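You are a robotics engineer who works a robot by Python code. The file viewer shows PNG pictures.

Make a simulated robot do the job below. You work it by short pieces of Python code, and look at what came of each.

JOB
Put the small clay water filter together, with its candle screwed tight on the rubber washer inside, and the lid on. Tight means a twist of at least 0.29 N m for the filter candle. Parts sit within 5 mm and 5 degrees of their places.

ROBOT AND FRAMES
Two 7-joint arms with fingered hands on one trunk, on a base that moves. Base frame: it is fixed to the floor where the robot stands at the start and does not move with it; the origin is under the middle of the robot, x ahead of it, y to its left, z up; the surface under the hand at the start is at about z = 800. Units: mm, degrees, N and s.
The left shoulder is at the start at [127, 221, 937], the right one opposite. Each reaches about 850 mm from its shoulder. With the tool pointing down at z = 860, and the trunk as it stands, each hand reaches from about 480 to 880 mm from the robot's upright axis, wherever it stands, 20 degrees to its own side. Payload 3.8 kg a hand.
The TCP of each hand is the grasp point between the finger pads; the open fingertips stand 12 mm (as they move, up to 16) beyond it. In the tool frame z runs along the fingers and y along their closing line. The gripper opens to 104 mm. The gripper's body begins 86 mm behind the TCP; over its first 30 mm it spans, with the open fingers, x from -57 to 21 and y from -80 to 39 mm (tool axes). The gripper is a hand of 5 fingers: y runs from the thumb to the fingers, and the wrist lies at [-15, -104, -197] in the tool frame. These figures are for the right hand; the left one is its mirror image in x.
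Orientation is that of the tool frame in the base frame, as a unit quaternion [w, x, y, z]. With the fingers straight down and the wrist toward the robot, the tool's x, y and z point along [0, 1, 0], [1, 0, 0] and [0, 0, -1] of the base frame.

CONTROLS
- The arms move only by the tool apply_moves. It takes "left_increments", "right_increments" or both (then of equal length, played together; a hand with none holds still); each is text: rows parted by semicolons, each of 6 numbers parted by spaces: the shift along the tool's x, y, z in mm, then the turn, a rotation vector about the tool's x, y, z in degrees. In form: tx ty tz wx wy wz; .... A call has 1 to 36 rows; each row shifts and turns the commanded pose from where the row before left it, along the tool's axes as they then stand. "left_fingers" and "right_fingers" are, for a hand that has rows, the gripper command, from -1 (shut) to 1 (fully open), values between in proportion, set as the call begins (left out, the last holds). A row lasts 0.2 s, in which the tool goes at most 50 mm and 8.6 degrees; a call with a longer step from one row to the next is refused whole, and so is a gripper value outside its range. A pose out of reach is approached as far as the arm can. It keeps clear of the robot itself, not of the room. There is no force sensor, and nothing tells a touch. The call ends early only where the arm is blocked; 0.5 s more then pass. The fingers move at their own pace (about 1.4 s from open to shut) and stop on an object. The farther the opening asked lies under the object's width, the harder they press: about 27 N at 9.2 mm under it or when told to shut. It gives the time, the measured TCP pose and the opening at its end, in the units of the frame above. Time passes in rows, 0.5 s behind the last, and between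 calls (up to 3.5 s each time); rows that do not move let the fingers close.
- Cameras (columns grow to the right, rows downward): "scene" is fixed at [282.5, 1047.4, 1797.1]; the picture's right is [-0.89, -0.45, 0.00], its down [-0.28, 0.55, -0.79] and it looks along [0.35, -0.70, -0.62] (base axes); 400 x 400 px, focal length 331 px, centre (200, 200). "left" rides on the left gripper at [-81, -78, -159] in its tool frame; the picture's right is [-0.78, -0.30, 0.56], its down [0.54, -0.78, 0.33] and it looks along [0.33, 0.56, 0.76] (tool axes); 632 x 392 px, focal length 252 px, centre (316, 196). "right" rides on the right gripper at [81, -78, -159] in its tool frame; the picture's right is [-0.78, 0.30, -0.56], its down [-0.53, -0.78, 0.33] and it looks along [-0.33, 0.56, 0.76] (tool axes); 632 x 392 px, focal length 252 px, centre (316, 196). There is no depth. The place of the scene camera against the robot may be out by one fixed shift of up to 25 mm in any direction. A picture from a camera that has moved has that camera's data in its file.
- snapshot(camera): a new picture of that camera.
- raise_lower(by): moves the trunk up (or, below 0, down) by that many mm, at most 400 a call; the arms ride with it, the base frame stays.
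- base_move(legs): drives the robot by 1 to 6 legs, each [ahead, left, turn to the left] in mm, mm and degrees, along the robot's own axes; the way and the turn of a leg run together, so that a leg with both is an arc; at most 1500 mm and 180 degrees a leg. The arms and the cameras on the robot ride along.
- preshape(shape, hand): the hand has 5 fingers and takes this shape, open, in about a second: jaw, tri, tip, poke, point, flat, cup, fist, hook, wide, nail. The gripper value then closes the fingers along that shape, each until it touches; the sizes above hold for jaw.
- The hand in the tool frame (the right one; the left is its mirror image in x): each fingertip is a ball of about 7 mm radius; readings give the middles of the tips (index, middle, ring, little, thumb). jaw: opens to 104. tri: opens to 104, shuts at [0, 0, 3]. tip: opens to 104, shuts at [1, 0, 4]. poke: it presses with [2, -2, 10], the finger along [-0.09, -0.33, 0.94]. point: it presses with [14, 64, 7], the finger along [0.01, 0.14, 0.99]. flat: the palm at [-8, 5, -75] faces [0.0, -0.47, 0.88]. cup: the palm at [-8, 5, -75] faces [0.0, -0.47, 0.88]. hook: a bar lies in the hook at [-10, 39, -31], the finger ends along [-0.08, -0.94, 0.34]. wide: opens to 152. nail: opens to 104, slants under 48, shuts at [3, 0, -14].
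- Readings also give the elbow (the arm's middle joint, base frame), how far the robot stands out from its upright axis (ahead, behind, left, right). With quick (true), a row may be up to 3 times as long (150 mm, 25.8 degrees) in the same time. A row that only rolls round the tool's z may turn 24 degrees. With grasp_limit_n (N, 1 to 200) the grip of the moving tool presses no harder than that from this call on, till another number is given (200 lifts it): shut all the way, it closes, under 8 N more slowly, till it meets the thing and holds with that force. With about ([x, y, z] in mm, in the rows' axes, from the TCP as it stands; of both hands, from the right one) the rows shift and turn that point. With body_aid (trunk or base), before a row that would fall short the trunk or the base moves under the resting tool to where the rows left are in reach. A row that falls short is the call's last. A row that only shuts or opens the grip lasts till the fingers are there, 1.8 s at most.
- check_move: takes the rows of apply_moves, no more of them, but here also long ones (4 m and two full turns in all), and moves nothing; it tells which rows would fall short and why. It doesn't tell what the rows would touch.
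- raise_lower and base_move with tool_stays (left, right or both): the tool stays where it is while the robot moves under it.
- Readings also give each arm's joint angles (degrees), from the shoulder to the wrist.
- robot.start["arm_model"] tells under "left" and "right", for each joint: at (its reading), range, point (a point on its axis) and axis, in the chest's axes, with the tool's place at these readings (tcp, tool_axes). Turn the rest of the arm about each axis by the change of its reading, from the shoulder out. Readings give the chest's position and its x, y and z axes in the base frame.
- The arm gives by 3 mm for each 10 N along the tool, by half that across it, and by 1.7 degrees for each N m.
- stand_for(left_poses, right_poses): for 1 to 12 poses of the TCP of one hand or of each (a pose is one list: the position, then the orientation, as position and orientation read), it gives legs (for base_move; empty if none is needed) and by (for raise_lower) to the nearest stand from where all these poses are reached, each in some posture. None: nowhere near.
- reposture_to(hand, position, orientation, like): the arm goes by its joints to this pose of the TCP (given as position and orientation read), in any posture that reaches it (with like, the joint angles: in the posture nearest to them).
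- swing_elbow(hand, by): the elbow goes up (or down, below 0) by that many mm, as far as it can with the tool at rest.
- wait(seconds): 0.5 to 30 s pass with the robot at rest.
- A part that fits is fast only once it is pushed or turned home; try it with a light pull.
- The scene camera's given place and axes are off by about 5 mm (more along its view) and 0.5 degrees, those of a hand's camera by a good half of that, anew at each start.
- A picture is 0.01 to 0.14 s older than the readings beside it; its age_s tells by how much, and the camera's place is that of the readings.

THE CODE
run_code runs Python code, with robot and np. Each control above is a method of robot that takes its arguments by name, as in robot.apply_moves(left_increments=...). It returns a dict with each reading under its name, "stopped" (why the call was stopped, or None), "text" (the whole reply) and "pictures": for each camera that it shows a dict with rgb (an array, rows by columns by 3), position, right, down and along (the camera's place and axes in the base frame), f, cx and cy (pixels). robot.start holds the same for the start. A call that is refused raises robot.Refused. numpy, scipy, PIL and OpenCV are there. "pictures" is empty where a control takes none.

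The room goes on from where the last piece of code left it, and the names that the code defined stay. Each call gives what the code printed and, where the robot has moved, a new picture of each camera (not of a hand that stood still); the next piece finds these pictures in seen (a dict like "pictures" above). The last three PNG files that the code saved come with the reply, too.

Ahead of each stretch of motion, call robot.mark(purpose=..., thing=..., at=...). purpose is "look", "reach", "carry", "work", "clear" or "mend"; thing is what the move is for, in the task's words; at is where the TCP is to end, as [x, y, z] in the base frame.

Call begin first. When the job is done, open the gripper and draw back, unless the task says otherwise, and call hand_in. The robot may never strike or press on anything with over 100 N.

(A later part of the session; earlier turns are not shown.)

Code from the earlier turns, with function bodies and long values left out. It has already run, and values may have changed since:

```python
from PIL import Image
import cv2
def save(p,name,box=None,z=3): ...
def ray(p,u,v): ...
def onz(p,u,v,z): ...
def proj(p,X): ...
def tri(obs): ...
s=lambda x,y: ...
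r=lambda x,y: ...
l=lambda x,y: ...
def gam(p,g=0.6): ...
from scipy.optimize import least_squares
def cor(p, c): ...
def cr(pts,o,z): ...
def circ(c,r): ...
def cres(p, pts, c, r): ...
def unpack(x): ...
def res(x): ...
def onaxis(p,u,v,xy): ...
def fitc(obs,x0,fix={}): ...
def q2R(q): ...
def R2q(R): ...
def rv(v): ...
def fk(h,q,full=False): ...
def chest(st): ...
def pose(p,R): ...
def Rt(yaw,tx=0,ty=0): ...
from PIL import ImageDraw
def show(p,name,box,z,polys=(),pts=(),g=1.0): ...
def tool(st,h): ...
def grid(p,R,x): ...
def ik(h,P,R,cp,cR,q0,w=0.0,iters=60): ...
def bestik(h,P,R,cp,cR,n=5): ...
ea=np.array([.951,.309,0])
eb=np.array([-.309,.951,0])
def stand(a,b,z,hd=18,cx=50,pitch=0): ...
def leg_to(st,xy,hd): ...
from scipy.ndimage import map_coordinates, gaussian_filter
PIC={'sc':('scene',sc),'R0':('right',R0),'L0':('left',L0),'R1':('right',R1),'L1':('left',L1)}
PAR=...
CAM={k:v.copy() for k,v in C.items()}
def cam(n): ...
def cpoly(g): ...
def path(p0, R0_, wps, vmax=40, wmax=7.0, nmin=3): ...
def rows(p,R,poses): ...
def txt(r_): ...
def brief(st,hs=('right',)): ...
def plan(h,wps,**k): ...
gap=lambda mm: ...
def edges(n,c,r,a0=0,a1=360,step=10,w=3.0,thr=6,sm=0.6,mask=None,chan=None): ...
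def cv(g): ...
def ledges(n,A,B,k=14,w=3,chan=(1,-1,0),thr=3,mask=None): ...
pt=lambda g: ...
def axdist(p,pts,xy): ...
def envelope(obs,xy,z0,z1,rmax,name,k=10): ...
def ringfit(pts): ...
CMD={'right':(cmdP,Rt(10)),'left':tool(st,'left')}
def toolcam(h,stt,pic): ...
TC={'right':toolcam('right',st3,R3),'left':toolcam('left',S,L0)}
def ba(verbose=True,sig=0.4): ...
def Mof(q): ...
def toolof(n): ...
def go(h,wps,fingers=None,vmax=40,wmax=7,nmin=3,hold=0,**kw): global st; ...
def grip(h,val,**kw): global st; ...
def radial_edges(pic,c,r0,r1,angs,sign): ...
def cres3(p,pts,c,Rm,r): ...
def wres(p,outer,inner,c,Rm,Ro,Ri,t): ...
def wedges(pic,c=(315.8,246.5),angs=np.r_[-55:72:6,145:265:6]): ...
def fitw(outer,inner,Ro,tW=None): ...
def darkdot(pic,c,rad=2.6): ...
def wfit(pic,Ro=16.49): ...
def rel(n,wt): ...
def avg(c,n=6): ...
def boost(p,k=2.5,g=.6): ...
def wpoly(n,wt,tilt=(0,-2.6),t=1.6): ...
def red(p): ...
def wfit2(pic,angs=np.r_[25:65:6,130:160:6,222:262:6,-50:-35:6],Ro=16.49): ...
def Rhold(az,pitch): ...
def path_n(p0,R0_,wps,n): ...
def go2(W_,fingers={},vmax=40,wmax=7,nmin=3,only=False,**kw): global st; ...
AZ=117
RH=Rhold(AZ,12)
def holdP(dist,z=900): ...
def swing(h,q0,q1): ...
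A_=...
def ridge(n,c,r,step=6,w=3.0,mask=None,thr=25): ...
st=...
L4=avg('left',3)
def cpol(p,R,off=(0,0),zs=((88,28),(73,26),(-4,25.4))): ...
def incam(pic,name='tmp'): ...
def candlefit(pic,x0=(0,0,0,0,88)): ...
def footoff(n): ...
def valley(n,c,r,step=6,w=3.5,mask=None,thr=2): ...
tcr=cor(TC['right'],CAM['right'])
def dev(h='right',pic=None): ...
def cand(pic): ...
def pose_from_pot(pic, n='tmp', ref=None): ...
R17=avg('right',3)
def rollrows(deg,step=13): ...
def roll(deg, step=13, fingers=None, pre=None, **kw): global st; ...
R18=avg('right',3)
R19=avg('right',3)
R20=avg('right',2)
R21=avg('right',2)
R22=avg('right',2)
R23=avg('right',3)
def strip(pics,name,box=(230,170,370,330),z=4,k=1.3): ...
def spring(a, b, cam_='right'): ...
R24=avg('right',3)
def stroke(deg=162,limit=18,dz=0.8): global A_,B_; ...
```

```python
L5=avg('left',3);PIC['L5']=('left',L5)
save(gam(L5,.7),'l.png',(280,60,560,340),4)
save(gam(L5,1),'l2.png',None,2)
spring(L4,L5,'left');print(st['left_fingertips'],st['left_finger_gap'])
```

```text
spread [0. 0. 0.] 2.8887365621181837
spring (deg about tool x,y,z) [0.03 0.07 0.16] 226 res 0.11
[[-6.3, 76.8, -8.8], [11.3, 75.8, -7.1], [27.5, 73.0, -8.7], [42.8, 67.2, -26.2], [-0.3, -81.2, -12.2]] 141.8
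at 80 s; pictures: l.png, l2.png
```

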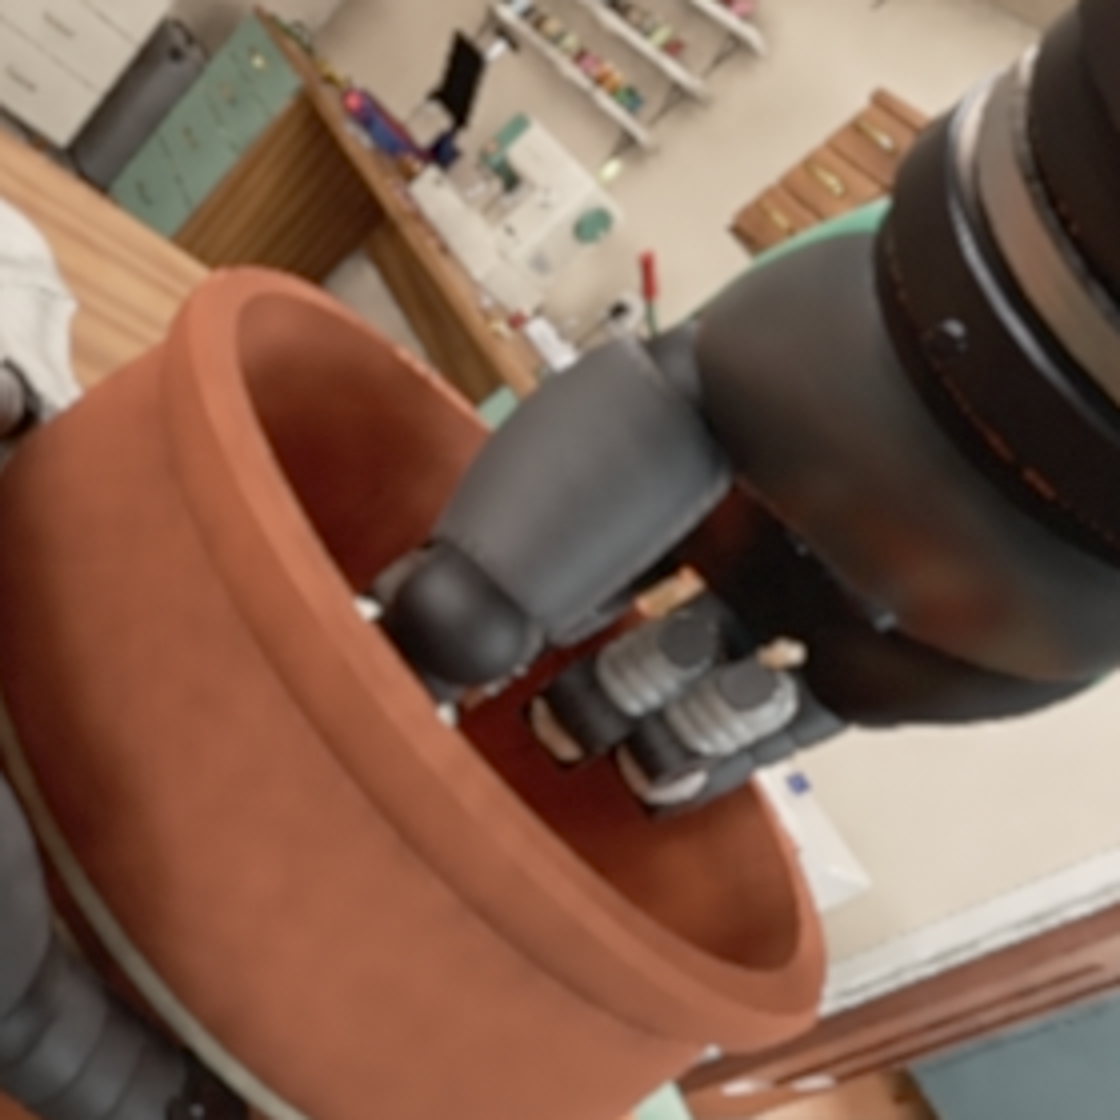

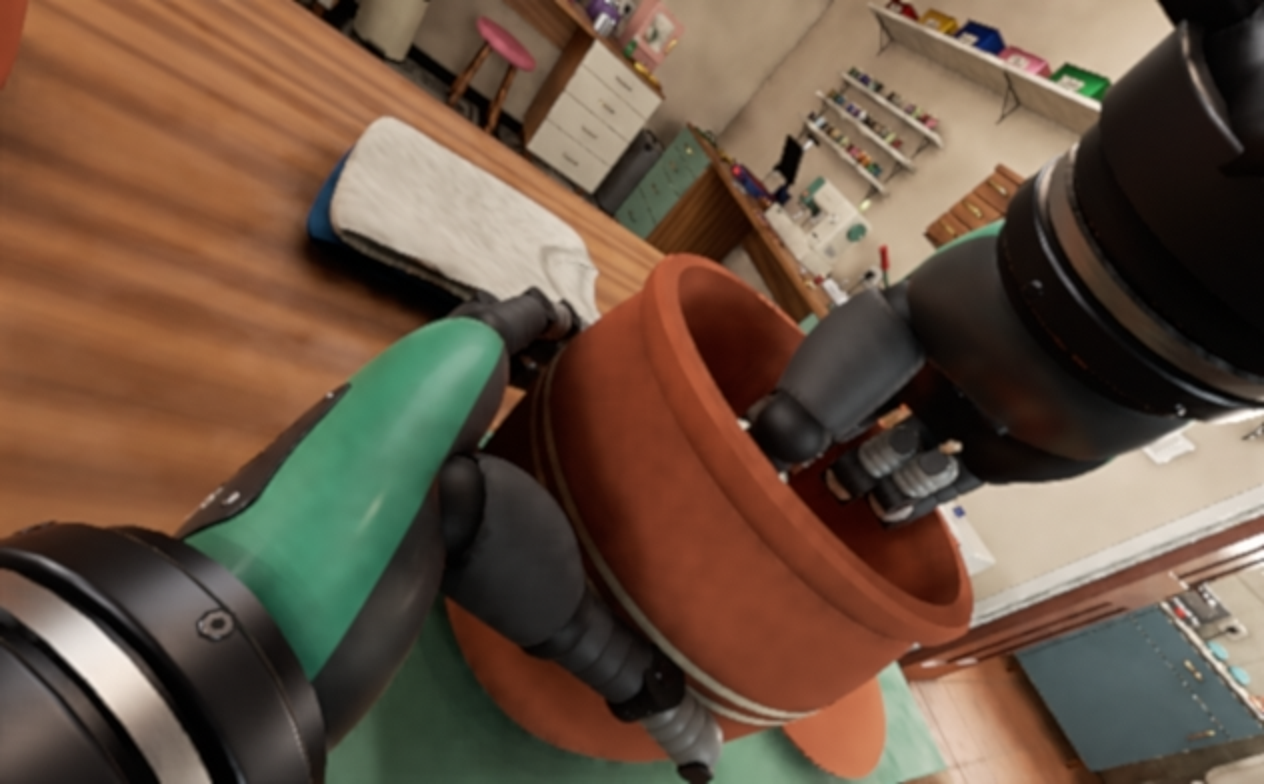

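```python
B3=B_;A3=A_
grip('right',gap(60))
F3=avg('right',3);dev(pic=F3);spring(B3,F3);print(pose_from_pot(F3))
def candle2(pic):
    # candle axis and height in the tool frame from its sides and dome
    im=gaussian_filter(pic['rgb'][...,1].astype(float),.6);ts=np.arange(-4,4.01,.05)
    def ed(u,nn):
        nn=np.array(nn,float);nn/=np.linalg.norm(nn);t=np.array([-nn[1],nn[0]])
        pr=np.mean([map_coordinates(im,(np.array(u)+k*t+ts[:,None]*nn-.5).T[::-1],order=3) for k in(-1,0,1)],0);g=-np.gradient(pr,.05);return np.array(u)+ts[g.argmax()]*nn
    up=np.array([ed((u,239-(u-252)*.52),(-.46,-.89)) for u in range(260,296,5)])
    lo_=np.array([ed((u,289.5-(u-268)*.12),(.12,1)) for u in (266,270,274)])
    foot=np.array([ed((267.5+25*np.cos(a),262+26.5*np.sin(a)),(np.cos(a),np.sin(a))) for a in np.radians(np.arange(125,236,10))])
    dome=np.array([ed((315+30*np.cos(a),243+31*np.sin(a)),(np.cos(a),np.sin(a))) for a in np.radians(np.arange(-45,-9,7))])
    return up,lo_,foot,dome
im=Image.fromarray(boost(F3,1.5,.7)['rgb']).crop((230,190,360,300)).resize((1170,990),Image.BICUBIC);d_=ImageDraw.Draw(im)
for u,v in (np.vstack(candle2(F3))-[230,190])*9:d_.ellipse([u-2,v-2,u+2,v+2],fill='cyan')
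im.save('r.png')
for nm_,pic in(('R17',R17),('R18',R18),('R19',R19),('R20',R20),('R23',R23),('R24',R24),('A3',A3),('B3',B3),('F3',F3)):
    up,lo_,foot,dome=candle2(pic);f1=fitc([(tcr,foot)],[0,0,73,25],{2:73,3:25});print(nm_,f1,dome.mean(0).round(2),foot.mean(0).round(2),up.mean(0).round(2))
```

```text
t 81.3 stopped None
right [640.5 264.2 922.1] y [ 0.79 -0.62  0.  ] z [ 0.  0. -1.] gap 60.1 q [64.6, -2.8, -85.2, 57.9, 31.6, -98.8, 117.7] elbow [463.5, 3.8, 1180.8]
  tips [[9.1, 36.8, 3.7], [-9.1, 36.5, 3.3], [-25.4, -6.2, -56.2], [-36.9, -8.3, -63.0], [0.7, -38.3, 2.9]]
spread [0. 0. 0.] 3.762365099414129
dev [ 0.15  1.25 -0.14] [ 0.24  0.07 -0.3 ] [-0.45  0.78  0.09] [ 0.15 -0.1  -0.23]
spring (deg about tool x,y,z) [ 0.12 -0.05 -0.09] 300 res 0.113
[639.7  264.9  920.88]
R17 (array([ 0.9, -0.1, 73. , 25. ]), 0.13) [339.85 229.59] [245.68 262.08] [277.39 225.53]
R18 (array([ 0.9, -0.6, 73. , 25. ]), 0.1) [339.35 229.96] [245.5  262.23] [277.35 225.46]
R19 (array([ 2.3, -0.2, 73. , 25. ]), 0.52) [338.62 230.3 ] [244.63 261.94] [276.86 224.51]
R20 (array([-0.2, -0.6, 73. , 25. ]), 0.09) [339.31 230.  ] [246.23 262.37] [277.81 226.33]
R23 (array([-0.4,  0.2, 73. , 25. ]), 0.15) [339.64 229.83] [246.64 262.16] [277.71 226.15]
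R24 (array([-0.2,  2.5, 73. , 25. ]), 0.17) [340.8  229.15] [247.42 261.51] [277.04 224.85]
A3 (array([ 0.9, -2.5, 73. , 25. ]), 0.15) [337.66 230.79] [244.84 262.83] [278.08 226.87]
B3 (array([ 0.1, -1.7, 73. , 25. ]), 0.12) [338.27 230.55] [245.7  262.66] [278.03 226.76]
F3 (array([-1.1,  0.9, 73. , 25. ]), 2.11) [342.48 228.34] [247.41 262.07] [277.78 226.27]
at 81 s; pictures: scene, right, r.png
```

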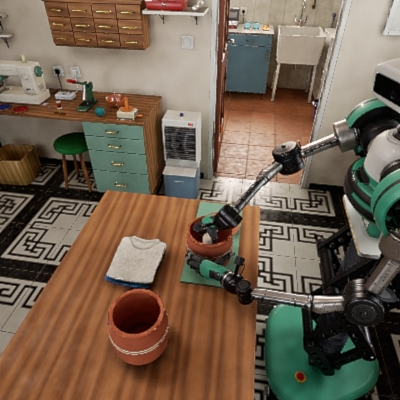

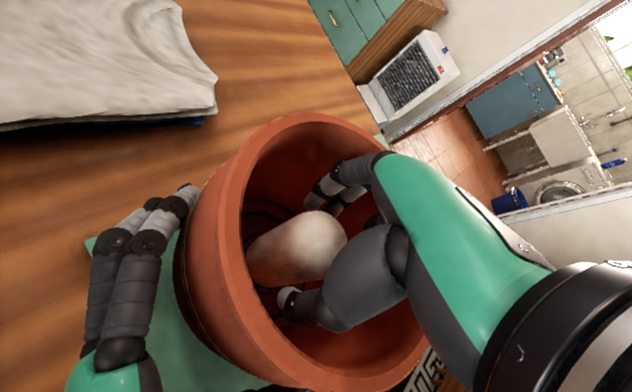

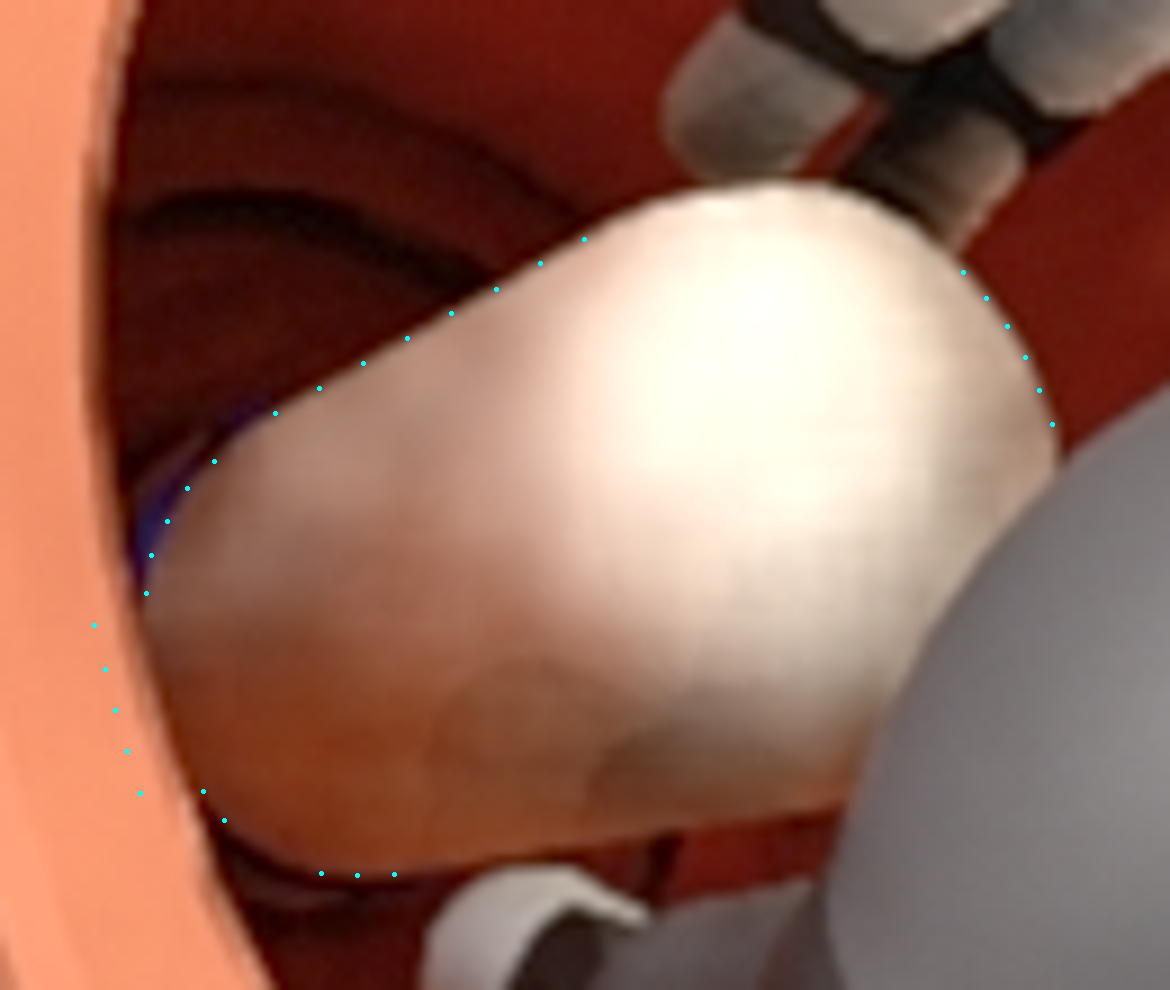

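```python
def pedges(c,pic,cen,r,mask,w,chan,sign,step=3,thr=4):
    im=gaussian_filter(pic['rgb'].astype(float)@np.array(chan,float),.6);ts=np.arange(-w,w+.01,.1);out=[]
    for a in np.radians(np.arange(0,360,step)):
        X=lambda r:np.array([cen[0]+r*np.cos(a),cen[1]+r*np.sin(a),cen[2]])
        if (X(r)-c['position'])@c['along']<5:continue
        u=proj(c,X(r));t=proj(c,np.array([cen[0]+r*np.cos(a+.01),cen[1]+r*np.sin(a+.01),cen[2]]))-u;t/=np.linalg.norm(t);nn=np.array([t[1],-t[0]])
        if nn@(proj(c,X(r+1))-u)<0:nn=-nn
        if not(6<u[0]<im.shape[1]-6 and 6<u[1]<im.shape[0]-6 and mask(u)):continue
        pr=np.mean([map_coordinates(im,(u+k*t+ts[:,None]*nn-.5).T[::-1],order=1,mode='nearest') for k in(-1,0,1)],0);g=sign*np.gradient(gaussian_filter(pr,4),.1);i=g.argmax()
        if g[i]>thr and 1<i<len(ts)-2:out.append(u+ts[i]*nn)
    return np.array(out)
def potfit(pic,x0=None):
    c=cor(pic,CAM['right']);x=np.array([PAR['Vx'],PAR['Vy'],PAR['Uz']]) if x0 is None else np.array(x0)
    for w in(9,3):
        e1=pedges(c,pic,x,70.4,lambda u:u[0]<290 and 150<u[1]<365,w,(1,0,0),1)
        f=least_squares(lambda y:np.r_[cres(c,e1,y,70.4),(y-x)/20],x,loss='cauchy',f_scale=.4);x=f.x
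    return x,c,np.median(np.abs(f.fun))
def cheight(pic,x0=None):
    x,c,r_=potfit(pic,x0);up,lo_,foot,dome=candle2(pic)
    zs=[]
    for u,v in dome:   # height at which the ray passes 22 mm from the axis, on the far side
        O,d=ray(c,u,v);a=d[:2]@d[:2];b=2*d[:2]@(O[:2]-x[:2]);cc=(O[:2]-x[:2])@(O[:2]-x[:2])-22**2;t=(-b+np.sqrt(max(0,b*b-4*a*cc)))/2/a;zs.append(O[2]+t*d[2])
    R_=Mof(pic)@Mof(TC['right']).T;p_=pic['position']-R_@TC['right']['position']
    return 'pot',x.round(1),'in tool',(R_.T@(x-p_)).round(1),'shoulder-rim',round(np.median(zs)-x[2],1),round(r_,2)
for nm_,pic in(('R17',R17),('R18',R18),('R19',R19),('R20',R20),('R21',R21),('R22',R22),('R23',R23),('R24',R24),('A3',A3),('B3',B3),('F3',F3)):print(nm_,*cheight(pic))
```

```text
R17 pot [638.4 262.4 969.7] in tool [  0.9  -0.8 -48.4] shoulder-rim -31.7 0.08
R18 pot [640.  263.  971.3] in tool [  1.2  -0.5 -49.3] shoulder-rim -32.7 0.11
R19 pot [639.9 263.7 971.4] in tool [  1.8  -0.2 -48.4] shoulder-rim -32.6 0.12
R20 pot [640.7 262.4 970.3] in tool [  0.6  -0.7 -49.1] shoulder-rim -33.1 0.09
R21 pot [640.8 261.8 972.6] in tool [  0.7  -0.4 -49.4] shoulder-rim -33.3 0.12
R22 pot [640.1 262.1 970.9] in tool [ -1.1  -0.5 -49. ] shoulder-rim -33.1 0.13
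R23 pot [641.2 261.  971. ] in tool [ -0.4   0.6 -48. ] shoulder-rim -33.3 0.08
R24 pot [640.1 261.6 971.3] in tool [ -0.6   2.6 -47.3] shoulder-rim -32.9 0.09
A3 pot [640.5 261.1 971. ] in tool [  1.4  -3.1 -49.8] shoulder-rim -33.0 0.11
B3 pot [641.1 261.  970.8] in tool [  0.5  -1.5 -49.8] shoulder-rim -34.3 0.08
F3 pot [641.1 259.8 970.3] in tool [ -2.3   3.5 -48. ] shoulder-rim -33.3 0.13
at 81 s; pictures: none, as the robot has not moved
```

```python
HIST=[]
def windback(deg,shift):
    global A_
    R=CMD['right'][1];roll(-deg,step=22,pre=np.array([np.r_[R.T@np.array(shift,float),0,0,0]]))
    A_=avg('right',2);dev(pic=A_);o=cheight(A_,[641,260,971]);print('open',*o);return o[3]
def turn(deg,off=None,limit=18,step=15):
    global B_
    pre=np.zeros((1,6))
    if off is not None and np.hypot(*off[:2])>1.2: pre=np.array([[off[0]*.7,off[1]*.7,0,0,0,0],[0]*6])
    roll(deg,step=step,fingers=-1,pre=pre,grasp_limit_n=limit)
    B_=avg('right',3);dev(pic=B_);print('end',*cheight(B_,[641,260,971]))
def release():
    global F_
    grip('right',gap(60));F_=avg('right',3);s_=spring(B_,F_);o=cheight(F_,[641,260,971]);print('free',*o);HIST.append((A_,B_,F_));return o[3]
off=windback(162,[1.3,-4.1,-.6]);turn(162,off);off=release()
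```

```text
t 84.0 stopped None
right [639.5 259.4 920.6] y [-0.56  0.83  0.  ] z [-0. -0. -1.] gap 59.5 q [69.6, 9.4, -84.3, 42.7, 112.1, -68.1, -84.2] elbow [495.4, -50.1, 1208.9]
  tips [[9.1, 36.8, 3.7], [-8.7, 36.9, 4.2], [-24.9, -7.1, -54.8], [-36.3, -8.0, -61.5], [0.7, -38.3, 2.9]]
  yaw 124.0 cmd [641.65 258.85 921.64]
spread [0. 0. 0.] 1.2013853009558253
dev [-2.15  0.55 -1.04] [ 0.21  0.18 -0.03] [ 0.59  0.19 -0.17] [ 0.18  0.1  -0.11]
open pot [642.2 259.5 971.4] in tool [ -0.2   0.4 -49.9] shoulder-rim -34.6 0.11
t 88.1 stopped None
right [642.3 257.9 919.4] y [ 0.79 -0.62 -0.  ] z [-0.01 -0.   -1.  ] gap 40.4 q [66.4, -1.7, -88.5, 59.0, 35.4, -97.9, 119.0] elbow [467.5, 1.4, 1190.7]
  tips [[10.3, 28.4, 3.8], [-9.6, 26.8, 4.0], [-25.3, -3.8, -65.8], [-37.3, -5.1, -69.7], [0.8, -29.7, 3.0]]
  yaw -38.0 cmd [641.65 258.85 921.64]
spread [0. 0. 0.] 3.4419909362858867
dev [ 0.65 -0.95 -2.24] [ 0.09  0.38 -0.2 ] [-1.37 -0.54 -1.24] [ 0.02  0.27 -0.12]
end pot [640.7 258.7 970.2] in tool [  0.3   0.1 -49.8] shoulder-rim -35.1 0.06
t 89.6 stopped None
right [642.3 258.2 918.9] y [ 0.79 -0.62  0.  ] z [-0.   -0.01 -1.  ] gap 60.3 q [66.4, -1.8, -88.6, 58.8, 35.3, -97.8, 119.0] elbow [467.4, -2.3, 1188.2]
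  tips [[8.5, 37.1, 3.3], [-8.8, 37.4, 3.3], [-25.0, -6.7, -56.5], [-35.9, -8.4, -63.9], [0.4, -37.7, 2.4]]
spread [0. 0. 0.] 3.398875518339329
spring (deg about tool x,y,z) [-0.16 -0.   -0.08] 300 res 0.088
free pot [641.5 258.5 971.6] in tool [ -0.1   0.3 -50.1] shoulder-rim -34.9 0.07
at 90 s; pictures: scene, right, left
```

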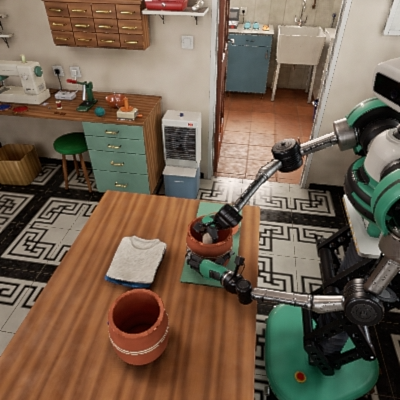

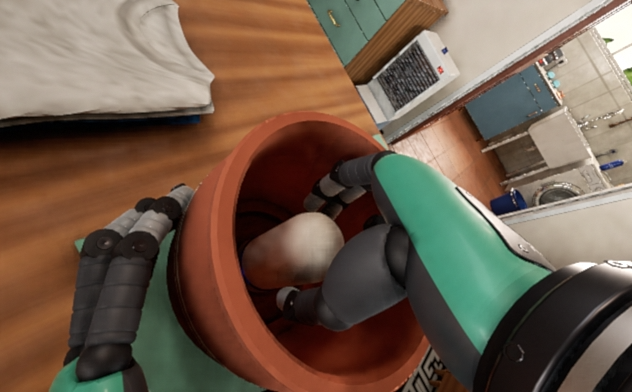

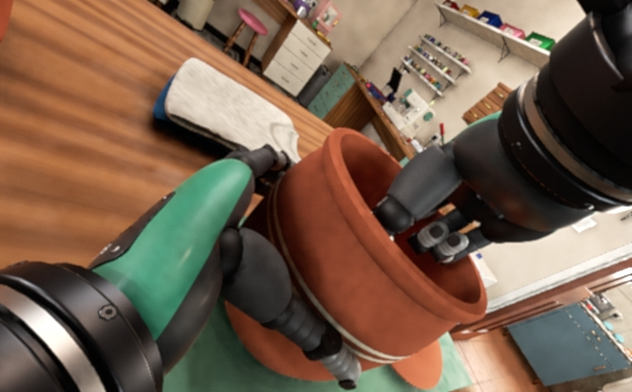

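```python
R=CMD['right'][1];r_=np.vstack([[np.r_[R.T@np.array([.3,-.5,-.5]),0,0,0]],rollrows(-170,22)])
a=dict(right_increments=txt(r_),left_increments=txt(r_*0));print(robot.check_move(**a)['text'][:60])
st=robot.apply_moves(**a,left_fingers=-1,grasp_limit_n=12);brief(st,('right','left'))
CMD['right']=(CMD['right'][0]+[.3,-.5,-.5],R@rv([0,0,-170]))
A_=avg('right',2);o=cheight(A_,[641,259,971]);print('open',*o)
turn(184,o[3],step=18);off=release()
```

```text
every row is in reach
left fingertips at the last pose, as n
t 92.5 stopped None
right [641.2 260.3 920.8] y [-0.67  0.74  0.  ] z [ 0.  0. -1.] gap 60.0 q [70.1, 2.9, -82.6, 31.1, 111.9, -75.5, -95.1] elbow [483.9, -20.4, 1207.3]
  tips [[8.5, 37.1, 3.3], [-8.8, 37.4, 3.3], [-25.3, -7.5, -56.0], [-36.3, -7.9, -62.0], [0.4, -37.7, 2.4]]
left [622.9 295.6 904.7] y [0.89 0.46 0.01] z [ 0.45 -0.87 -0.21] gap 140.6 q [6.3, 12.1, -13.7, 75.5, 104.3, -32.4, -14.7] elbow [129.5, 372.7, 1027.7]
  tips [[-4.8, 76.2, -7.0], [12.8, 74.8, -7.4], [28.3, 72.5, -6.3], [42.6, 65.5, -25.4], [-0.2, -80.1, -13.0]]
spread [0. 0. 0.] 0.41268540644105745
open pot [642.3 254.8 975.6] in tool [  1.6  -2.4 -55.6] shoulder-rim -38.1 0.2
t 95.9 stopped None
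right [641.  257.3 920.1] y [ 0.61 -0.79  0.01] z [-0.   -0.01 -1.  ] gap 38.9 q [66.3, -8.4, -86.1, 46.6, 37.3, -101.6, 126.2] elbow [453.8, 31.7, 1192.3]
  tips [[9.2, 28.0, 4.3], [-9.9, 27.6, 4.4], [-24.8, -3.9, -65.8], [-37.2, -6.3, -70.9], [-0.2, -29.8, 3.2]]
  yaw -52.0 cmd [642.25 256.35 921.15]
spread [0. 0. 0.] 6.725989648589536
dev [-1.25  0.95 -1.05] [-0.26  0.14 -0.08] [-0.29 -0.14 -1.08] [-0.24  0.11 -0.31]
end pot [642.1 257.3 973.7] in tool [  0.5  -0.4 -53.6] shoulder-rim -37.2 0.24
t 97.4 stopped None
right [642.4 255.4 919.9] y [ 0.61 -0.79  0.01] z [-0.   -0.01 -1.  ] gap 60.1 q [66.3, -8.3, -86.1, 46.7, 37.2, -101.7, 126.1] elbow [453.8, 31.7, 1192.3]
  tips [[9.2, 37.0, 4.5], [-8.9, 37.0, 4.4], [-23.8, -6.4, -57.4], [-37.0, -8.0, -64.1], [0.6, -37.4, 2.7]]
spread [0. 0. 0.] 1.9828704174888379
spring (deg about tool x,y,z) [-0.17  0.04 -0.1 ] 300 res 0.102
free pot [641.2 256.6 970.7] in tool [ -0.4  -0.  -49.9] shoulder-rim -35.3 0.09
at 97 s; pictures: scene, right
```

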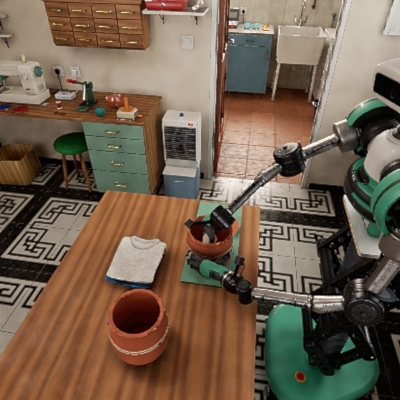

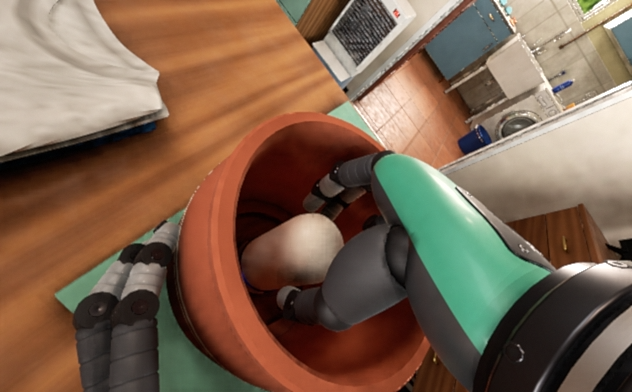

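```python
def potfit(pic,x0=None,dbg=False):
    c=cor(pic,CAM['right']);R_=Mof(pic)@Mof(TC['right']).T;p_=pic['position']-R_@TC['right']['position']
    x=np.array([p_[0],p_[1],971.5]);lip=np.array([0,0,-3.2])
    for w in(10,4,2.5):
        e1=pedges(c,pic,x,70.4,lambda u:u[0]<275 and 190<u[1]<345,w,(1,0,0),1)
        e2=pedges(c,pic,x+lip,80.7,lambda u:u[1]<150 and 262<u[0]<368,w,(1,-1,0),-1,thr=2)
        e3=pedges(c,pic,x+lip,80.7,lambda u:u[1]>335 and 372<u[0]<415,w,(1,-1,0),-1,step=2,thr=2)
        f=least_squares(lambda y:np.r_[cres(c,e1,y,70.4),cres(c,e2,y+lip,80.7),cres(c,e3,y+lip,80.7) if len(e3) else [],(y-x)/10],x,loss='soft_l1',f_scale=.3);x=f.x
    if dbg:
        im=Image.fromarray(boost(pic,1.2,.7)['rgb']).crop((160,90,460,392)).resize((1200,1208),Image.BICUBIC);d_=ImageDraw.Draw(im)
        for u,v in (np.vstack([e for e in(e1,e2,e3) if len(e)])-[160,90])*4:d_.ellipse([u-2,v-2,u+2,v+2],fill='cyan')
        im.save('r.png')
    return x,c,np.median(np.abs(f.fun))
ALL=[('R17',R17),('R20',R20),('R21',R21),('A3',A3),('A4',HIST[0][0]),('A5',HIST[1][0]),('R18',R18),('R19',R19),('R23',R23),('R24',R24),('B3',B3),('F3',F3),('B4',HIST[0][1]),('F4',HIST[0][2]),('B5',HIST[1][1]),('F5',HIST[1][2])]
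for nm_,pic in ALL:print(nm_,*cheight(pic))
potfit(F_,dbg=True)
```

```text
R17 pot [637.8 261.4 973.5] in tool [  1.8  -1.4 -52.2] shoulder-rim -34.3 0.3
R20 pot [640.4 261.5 973.4] in tool [  1.4  -1.2 -52.1] shoulder-rim -35.2 0.36
R21 pot [640.4 261.1 975.3] in tool [  1.5  -0.7 -52. ] shoulder-rim -35.2 0.43
A3 pot [640.2 260.2 974.5] in tool [  2.2  -3.7 -53.3] shoulder-rim -35.4 0.42
A4 pot [641.8 258.6 974.6] in tool [  0.7  -0.2 -53.1] shoulder-rim -36.8 0.41
A5 pot [641.  255.8 973.7] in tool [  1.9  -0.8 -53.7] shoulder-rim -37.6 0.3
R18 pot [639.6 264.  974.7] in tool [  1.9  -1.2 -52.7] shoulder-rim -34.9 0.17
R19 pot [639.4 264.6 975. ] in tool [  2.5  -1.1 -51.9] shoulder-rim -34.9 0.23
R23 pot [640.7 262.3 975.3] in tool [  0.4  -0.6 -52.3] shoulder-rim -36.1 0.26
R24 pot [639.8 263.  975.7] in tool [  0.3   1.4 -51.8] shoulder-rim -35.7 0.29
B3 pot [640.7 262.2 974.7] in tool [  1.2  -2.4 -53.7] shoulder-rim -36.8 0.24
F3 pot [640.7 261.6 975.2] in tool [ -1.2   2.1 -52.9] shoulder-rim -36.3 0.41
B4 pot [640.4 260.  974.2] in tool [  1.2  -1.  -53.9] shoulder-rim -37.6 0.21
F4 pot [641.3 259.9 975.7] in tool [  0.8  -0.7 -54.2] shoulder-rim -37.5 0.25
B5 pot [642.4 257.7 975.2] in tool [  0.9  -0.5 -55.1] shoulder-rim -38.3 0.29
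F5 pot [641.2 258.1 975.2] in tool [  0.5  -1.2 -54.5] shoulder-rim -38.2 0.31
at 97 s; pictures: r.png
```

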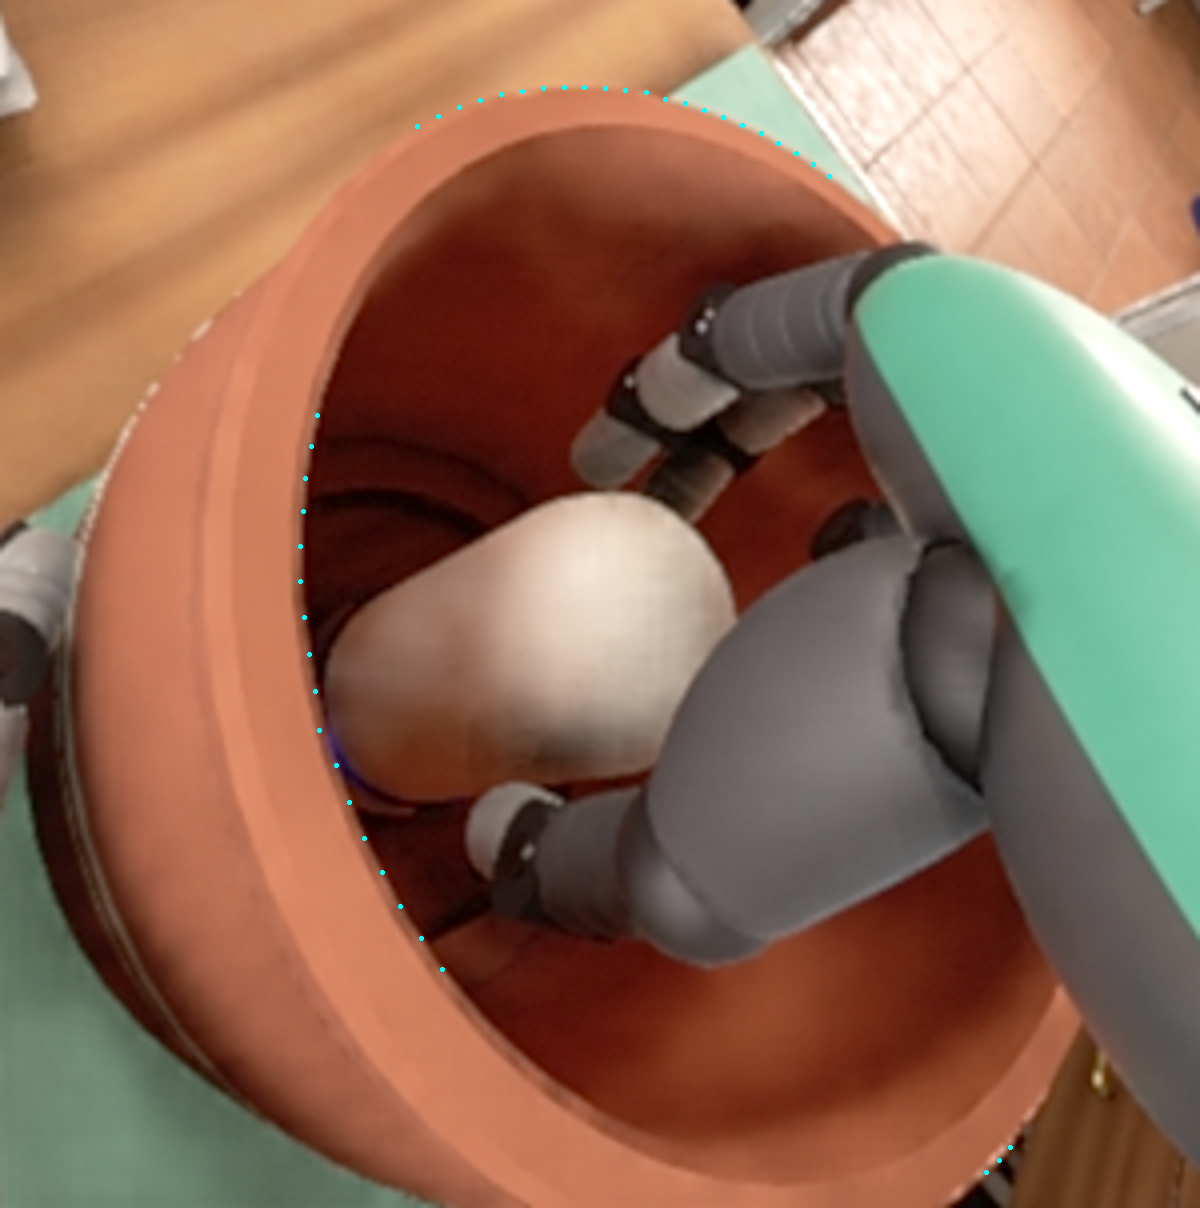

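```python
BIAS=np.array([1.0,-0.8,0])
off=windback(184,[0,0,-.8]);turn(184,off-BIAS,limit=12,step=18);off=release()
```

```text
t 100.3 stopped None
right [642.1 257.2 920.3] y [-0.67  0.74 -0.  ] z [-0. -0. -1.] gap 60.3 q [70.3, 3.5, -83.3, 32.0, 112.5, -75.5, -94.9] elbow [488.3, -21.5, 1210.8]
  tips [[9.2, 37.0, 4.5], [-8.9, 37.0, 4.4], [-25.0, -6.6, -54.5], [-37.0, -8.2, -62.1], [0.6, -37.4, 2.7]]
  yaw 132.0 cmd [642.25 256.35 920.35]
spread [0. 0. 0.] 2.201023368208043
dev [-0.15  0.85 -0.05] [-0.01  0.09  0.2 ] [-0.73  0.96 -0.58] [0.08 0.12 0.08]
open pot [641.4 254.5 974.1] in tool [  2.1  -2.1 -54.3] shoulder-rim -38.3 0.26
t 104.1 stopped None
right [641.4 253.9 919.1] y [ 0.61 -0.79  0.01] z [ 0.   -0.01 -1.  ] gap 41.1 q [66.5, -7.5, -86.5, 48.1, 37.5, -101.8, 126.7] elbow [458.4, 28.5, 1191.5]
  tips [[9.4, 28.3, 4.4], [-8.8, 26.6, 3.9], [-25.1, -5.2, -65.9], [-37.1, -5.0, -71.4], [0.5, -30.4, 2.8]]
  yaw -52.0 cmd [642.28 255.16 920.35]
spread [0. 0. 0.] 3.3857544834179514
dev [-0.88 -1.26 -1.25] [-0.19 -0.08 -0.08] [-0.13 -1.9  -1.44] [-0.19 -0.04  0.03]
end pot [642.5 255.2 974.1] in tool [  1.3  -0.9 -55.2] shoulder-rim -39.4 0.3
t 105.6 stopped None
right [641.6 256.2 919.9] y [ 0.61 -0.79  0.01] z [ 0.   -0.01 -1.  ] gap 60.8 q [66.6, -7.7, -86.5, 48.0, 37.5, -101.9, 126.7] elbow [456.8, 27.0, 1191.5]
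  tips [[8.4, 37.3, 3.9], [-9.1, 36.8, 4.5], [-25.0, -7.1, -57.3], [-36.6, -8.8, -62.9], [0.6, -37.7, 3.8]]
spread [0. 0. 0.] 1.6147238134768365
spring (deg about tool x,y,z) [-0.1   0.03  0.03] 300 res 0.072
free pot [642.5 256.7 974.1] in tool [  0.7   0.2 -53.9] shoulder-rim -39.5 0.23
at 106 s; pictures: scene
```

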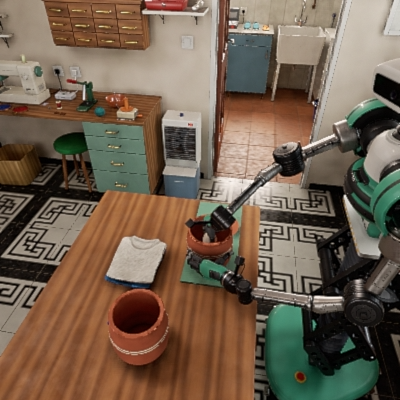

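```python
off=windback(184,[0,0,-.9]);turn(184,(off-BIAS) if np.hypot(*(off-BIAS)[:2])>2.2 else None,limit=12,step=18);off=release()
L6=avg('left',2);save(gam(L6,.8),'l.png',(200,100,520,392),3);print(st['left_fingertips'],st['left_finger_gap'])
```

```text
t 108.7 stopped None
right [641.  255.3 921.5] y [-0.67  0.74 -0.  ] z [ 0. -0. -1.] gap 60.9 q [70.5, 4.2, -84.1, 32.9, 113.2, -75.0, -94.6] elbow [488.6, -26.1, 1208.4]
  tips [[7.6, 37.5, 4.4], [-9.1, 36.8, 4.5], [-25.3, -7.0, -55.6], [-36.3, -9.5, -61.8], [0.6, -37.7, 3.8]]
  yaw 132.0 cmd [642.28 255.16 919.45]
spread [0. 0. 0.] 0.9591581094463102
dev [-1.28  0.14  2.05] [ 0.03 -0.01 -0.16] [ 0.83 -0.93  0.7 ] [ 0.06  0.01 -0.17]
open pot [642.7 252.6 974.4] in tool [  1.5  -1.1 -54.3] shoulder-rim -39.4 0.22
t 112.8 stopped None
right [643.4 254.5 919.4] y [ 0.62 -0.79  0.  ] z [ 0. -0. -1.] gap 40.9 q [65.3, -7.6, -84.6, 47.9, 35.1, -101.8, 125.7] elbow [453.7, 24.9, 1187.1]
  tips [[10.5, 27.4, 3.5], [-8.8, 27.7, 4.1], [-24.8, -4.0, -66.1], [-36.6, -5.1, -70.8], [0.5, -29.8, 2.6]]
  yaw -52.0 cmd [642.28 255.16 919.45]
spread [0. 0. 0.] 6.089233986547393
dev [ 1.12 -0.66 -0.05] [ 0.06 -0.11  0.28] [ 0.47 -0.27  0.7 ] [ 0.1  -0.03  0.3 ]
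end pot [642.  255.4 974.8] in tool [ -0.3  -0.7 -54.7] shoulder-rim -40.3 0.31
t 114.9 stopped None
right [643.9 255.8 919.8] y [ 0.61 -0.79  0.  ] z [ 0. -0. -1.] gap 61.3 q [65.3, -8.0, -84.4, 47.1, 35.2, -101.9, 125.8] elbow [451.5, 30.5, 1188.9]
  tips [[8.5, 37.9, 4.3], [-8.7, 37.8, 4.1], [-24.8, -7.0, -56.7], [-36.1, -8.3, -62.9], [-0.2, -38.2, 2.6]]
spread [0. 0. 0.] 3.091389012225205
spring (deg about tool x,y,z) [ 0.02 -0.1   0.52] 291 res 0.133
free pot [642.4 254.4 976.1] in tool [  0.    0.3 -54.7] shoulder-rim -40.1 0.23
spread [0. 0. 0.] 2.2909286736846637
[[-6.1, 73.3, -5.0], [10.8, 73.4, -4.5], [28.0, 69.0, -6.3], [43.5, 63.0, -23.0], [0.2, -74.7, -7.8]] 130.9
at 115 s; pictures: scene, left, l.png
```

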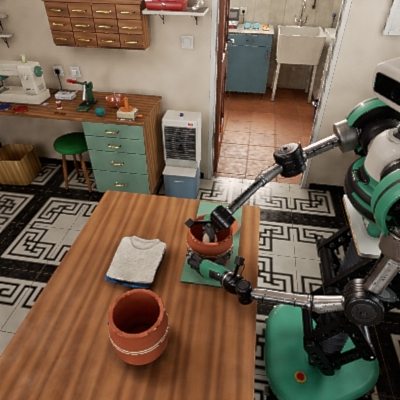

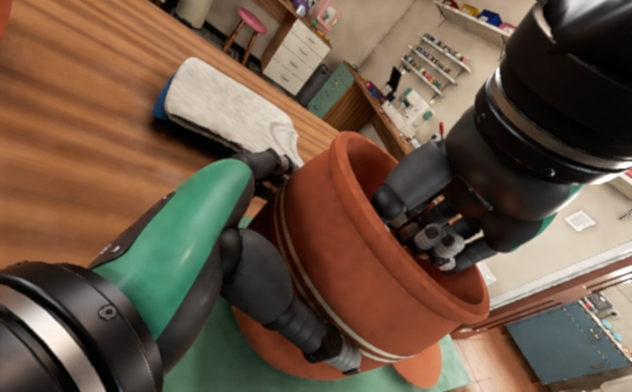

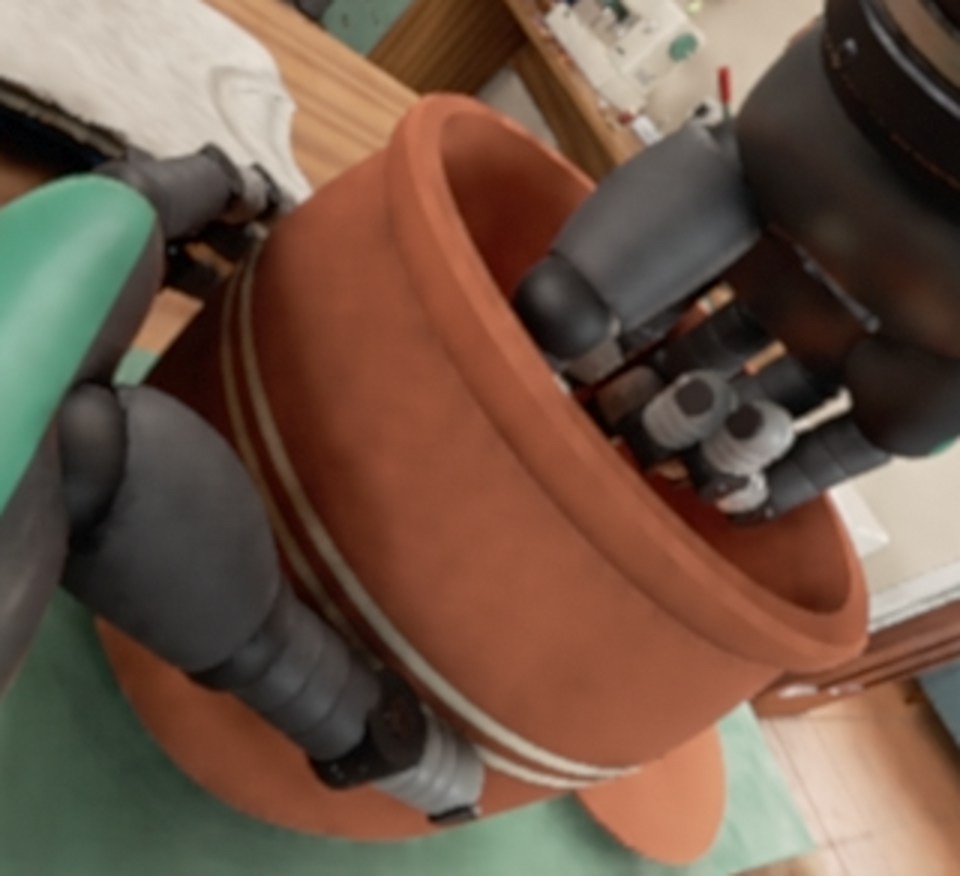

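```python
r_=rollrows(-70,14);n=len(r_)
wl=np.minimum(1,np.minimum(np.arange(n-1)+1,n-1-np.arange(n-1))/2.);dl=rv([0,0,AZ+180])@np.array([10.3,-2.3,0])
print(dl,RH[:,1]@dl)
l_=np.vstack([np.zeros((1,6)),np.c_[np.outer(wl/wl.sum(),CMD['left'][1].T@dl),np.zeros((n-1,3))]])
robot.mark(purpose="work",thing="filter candle",at=[642.,255.,919.])
st=robot.apply_moves(right_increments=txt(r_),left_increments=txt(l_),left_fingers=1);brief(st,('right','left'))
CMD['right']=(CMD['right'][0],CMD['right'][1]@rv([0,0,-70]));CMD['left']=(CMD['left'][0]+dl,CMD['left'][1])
A_=avg('right',2);print('open',*cheight(A_))
st=robot.apply_moves(left_increments='0 0 0 0 0 0',right_increments='0 0 0 0 0 0',left_fingers=-1,right_fingers=-1,grasp_limit_n=20);brief(st,('right','left'))
G_=avg('right',3);LG=avg('left',3);print('gripped',*cheight(G_))
```

```text
[  2.63 -10.22   0.  ] -2.3
t 116.6 stopped None
right [641.7 255.4 919.1] y [0.95 0.31 0.  ] z [ 0. -0. -1.] gap 61.3 q [71.0, 20.2, -97.0, 86.2, 33.4, -66.0, 82.2] elbow [503.7, -104.8, 1209.3]
  tips [[8.5, 37.9, 4.3], [-8.7, 37.8, 4.1], [-24.8, -7.0, -56.7], [-36.1, -8.3, -62.9], [-0.2, -38.2, 2.6]]
left [625.  286.2 904.6] y [0.89 0.45 0.  ] z [ 0.44 -0.87 -0.21] gap 151.9 q [6.3, 11.7, -14.7, 76.0, 103.4, -31.5, -13.8] elbow [131.3, 372.9, 1027.1]
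  tips [[-5.5, 83.4, -14.6], [12.2, 83.0, -13.6], [27.7, 83.0, -16.9], [45.9, 78.2, -38.0], [-0.4, -83.6, -15.5]]
spread [0. 0. 0.] 3.549620441531043
open pot [640.4 253.7 974.5] in tool [ -0.2  -0.  -55.4] shoulder-rim -40.5 0.19
t 118.1 stopped None
right [642.  255.1 918.6] y [0.95 0.31 0.  ] z [ 0. -0. -1.] gap 41.0 q [70.9, 20.2, -96.9, 86.2, 33.3, -66.0, 82.4] elbow [503.7, -104.8, 1209.3]
  tips [[8.6, 27.9, 4.3], [-9.0, 29.2, 3.6], [-25.8, -7.5, -60.6], [-35.3, -7.5, -66.3], [-0.2, -29.8, 3.2]]
left [625.4 286.1 906.8] y [0.89 0.46 0.  ] z [ 0.45 -0.87 -0.21] gap 146.7 q [6.3, 11.7, -14.6, 76.1, 103.3, -31.3, -13.8] elbow [131.3, 372.9, 1027.1]
  tips [[-6.0, 78.4, -11.3], [10.8, 77.8, -8.8], [28.8, 75.2, -9.3], [43.8, 68.6, -28.4], [0.6, -83.2, -15.2]]
spread [0. 0. 0.] 2.4825710363214486
spread [0. 0. 0.] 5.779656075895796
gripped pot [640.8 253.6 975.6] in tool [ -0.   -0.3 -55.8] shoulder-rim -40.4 0.21
at 118 s; pictures: scene, right, left
```

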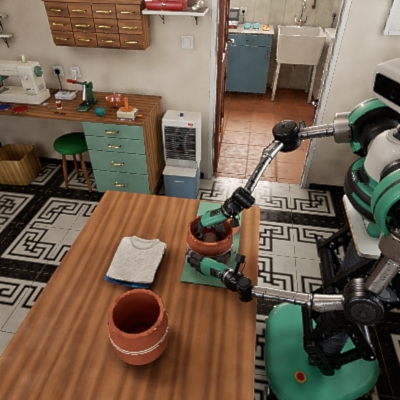

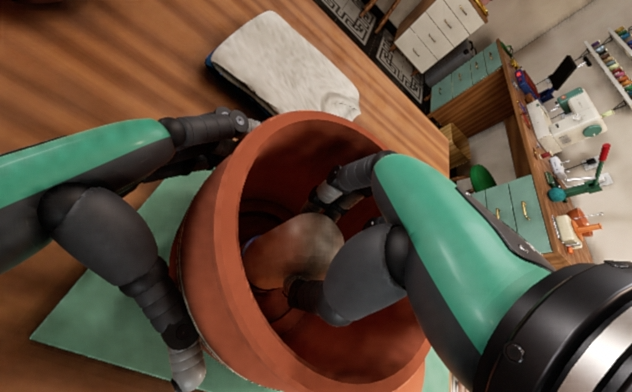

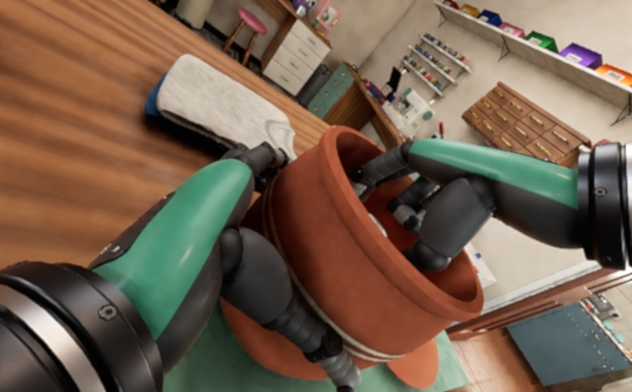

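```python
roll(40,step=6)
B_=avg('right',2);LB=avg('left',2);dev(pic=B_);print('end',*cheight(B_));print('left twist');sl=spring(LG,LB,'left');print(CMD['left'][1]@sl,st['left_fingertips'])
```

```text
t 120.1 stopped None
right [642.7 253.2 918.9] y [ 0.93 -0.36  0.01] z [ 0.   -0.01 -1.  ] gap 37.8 q [66.8, 6.3, -91.0, 71.0, 32.7, -91.1, 109.2] elbow [484.0, -39.1, 1193.2]
  tips [[9.4, 25.4, 4.2], [-9.0, 29.2, 3.6], [-24.8, -4.7, -65.4], [-37.2, -6.9, -69.8], [-4.7, -28.8, 2.3]]
  yaw -22.0 cmd [642.28 255.16 919.45]
spread [0. 0. 0.] 1.7530172274606044
spread [0. 0. 0.] 2.2239623697580297
dev [ 0.42 -1.96 -0.55] [-0.2  -0.09  0.65] [ 0.95 -2.46  0.18] [-0.31 -0.1   0.59]
end pot [642.3 250.6 974.9] in tool [ -2.7   0.2 -55.3] shoulder-rim -39.9 0.42
left twist
spring (deg about tool x,y,z) [0.28 0.01 0.07] 266 res 0.105
[ 0.02 -0.   -0.28] [[-6.0, 74.8, -7.5], [10.7, 74.6, -6.8], [27.8, 73.6, -9.2], [43.1, 67.4, -27.3], [1.2, -80.2, -12.0]]
at 120 s; pictures: scene, right, left
```

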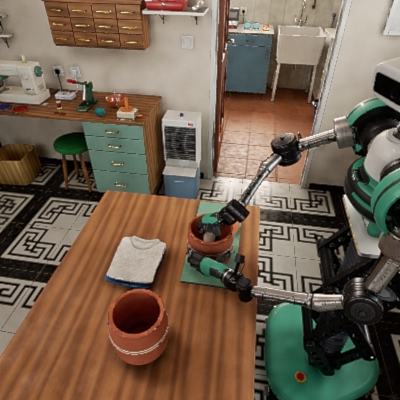

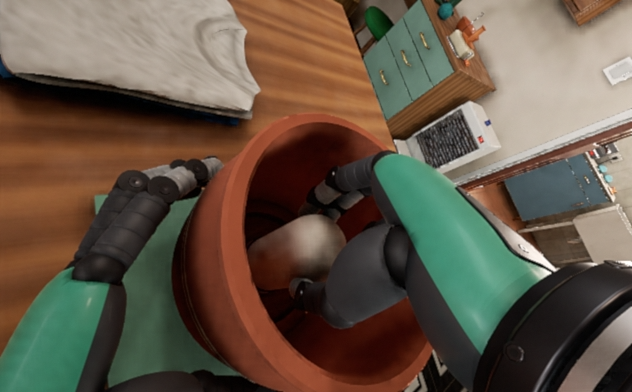

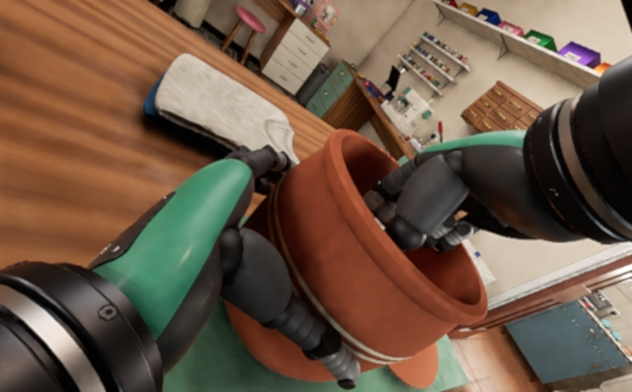

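```python
grip('right',gap(62));F_=avg('right',3);dev(pic=F_);s_=spring(B_,F_);print('twist N m',s_[2]/1.7,*cheight(F_))
LF=avg('left',2);sl=spring(LB,LF,'left');print(CMD['left'][1]@sl)
strip([G_,B_,F_],'r.png',k=1.8)
```

```text
t 121.6 stopped None
right [642.7 255.  920.3] y [ 0.93 -0.38  0.  ] z [ 0. -0. -1.] gap 62.9 q [66.7, 5.9, -90.7, 70.5, 32.9, -91.4, 109.8] elbow [483.4, -39.0, 1192.1]
  tips [[8.0, 38.3, 3.9], [-9.2, 37.1, 3.7], [-25.3, -6.0, -57.1], [-37.0, -7.5, -64.4], [-1.3, -39.7, 2.8]]
spread [0. 0. 0.] 3.723127204616438
dev [ 0.42 -0.16  0.85] [-0.01  0.04 -0.27] [ 0.11 -0.15  1.19] [ 0.07  0.05 -0.24]
spring (deg about tool x,y,z) [0.21 0.3  0.85] 261 res 0.141
twist N m 0.49872854306888015 pot [642.1 249.9 975.2] in tool [ -4.9   1.8 -54.6] shoulder-rim -39.9 0.3
spread [0. 0. 0.] 6.948031032033066
spring (deg about tool x,y,z) [-0.34 -0.01 -0.04] 297 res 0.103
[ 0.01 -0.04  0.34]
at 122 s; pictures: scene, right, r.png
```

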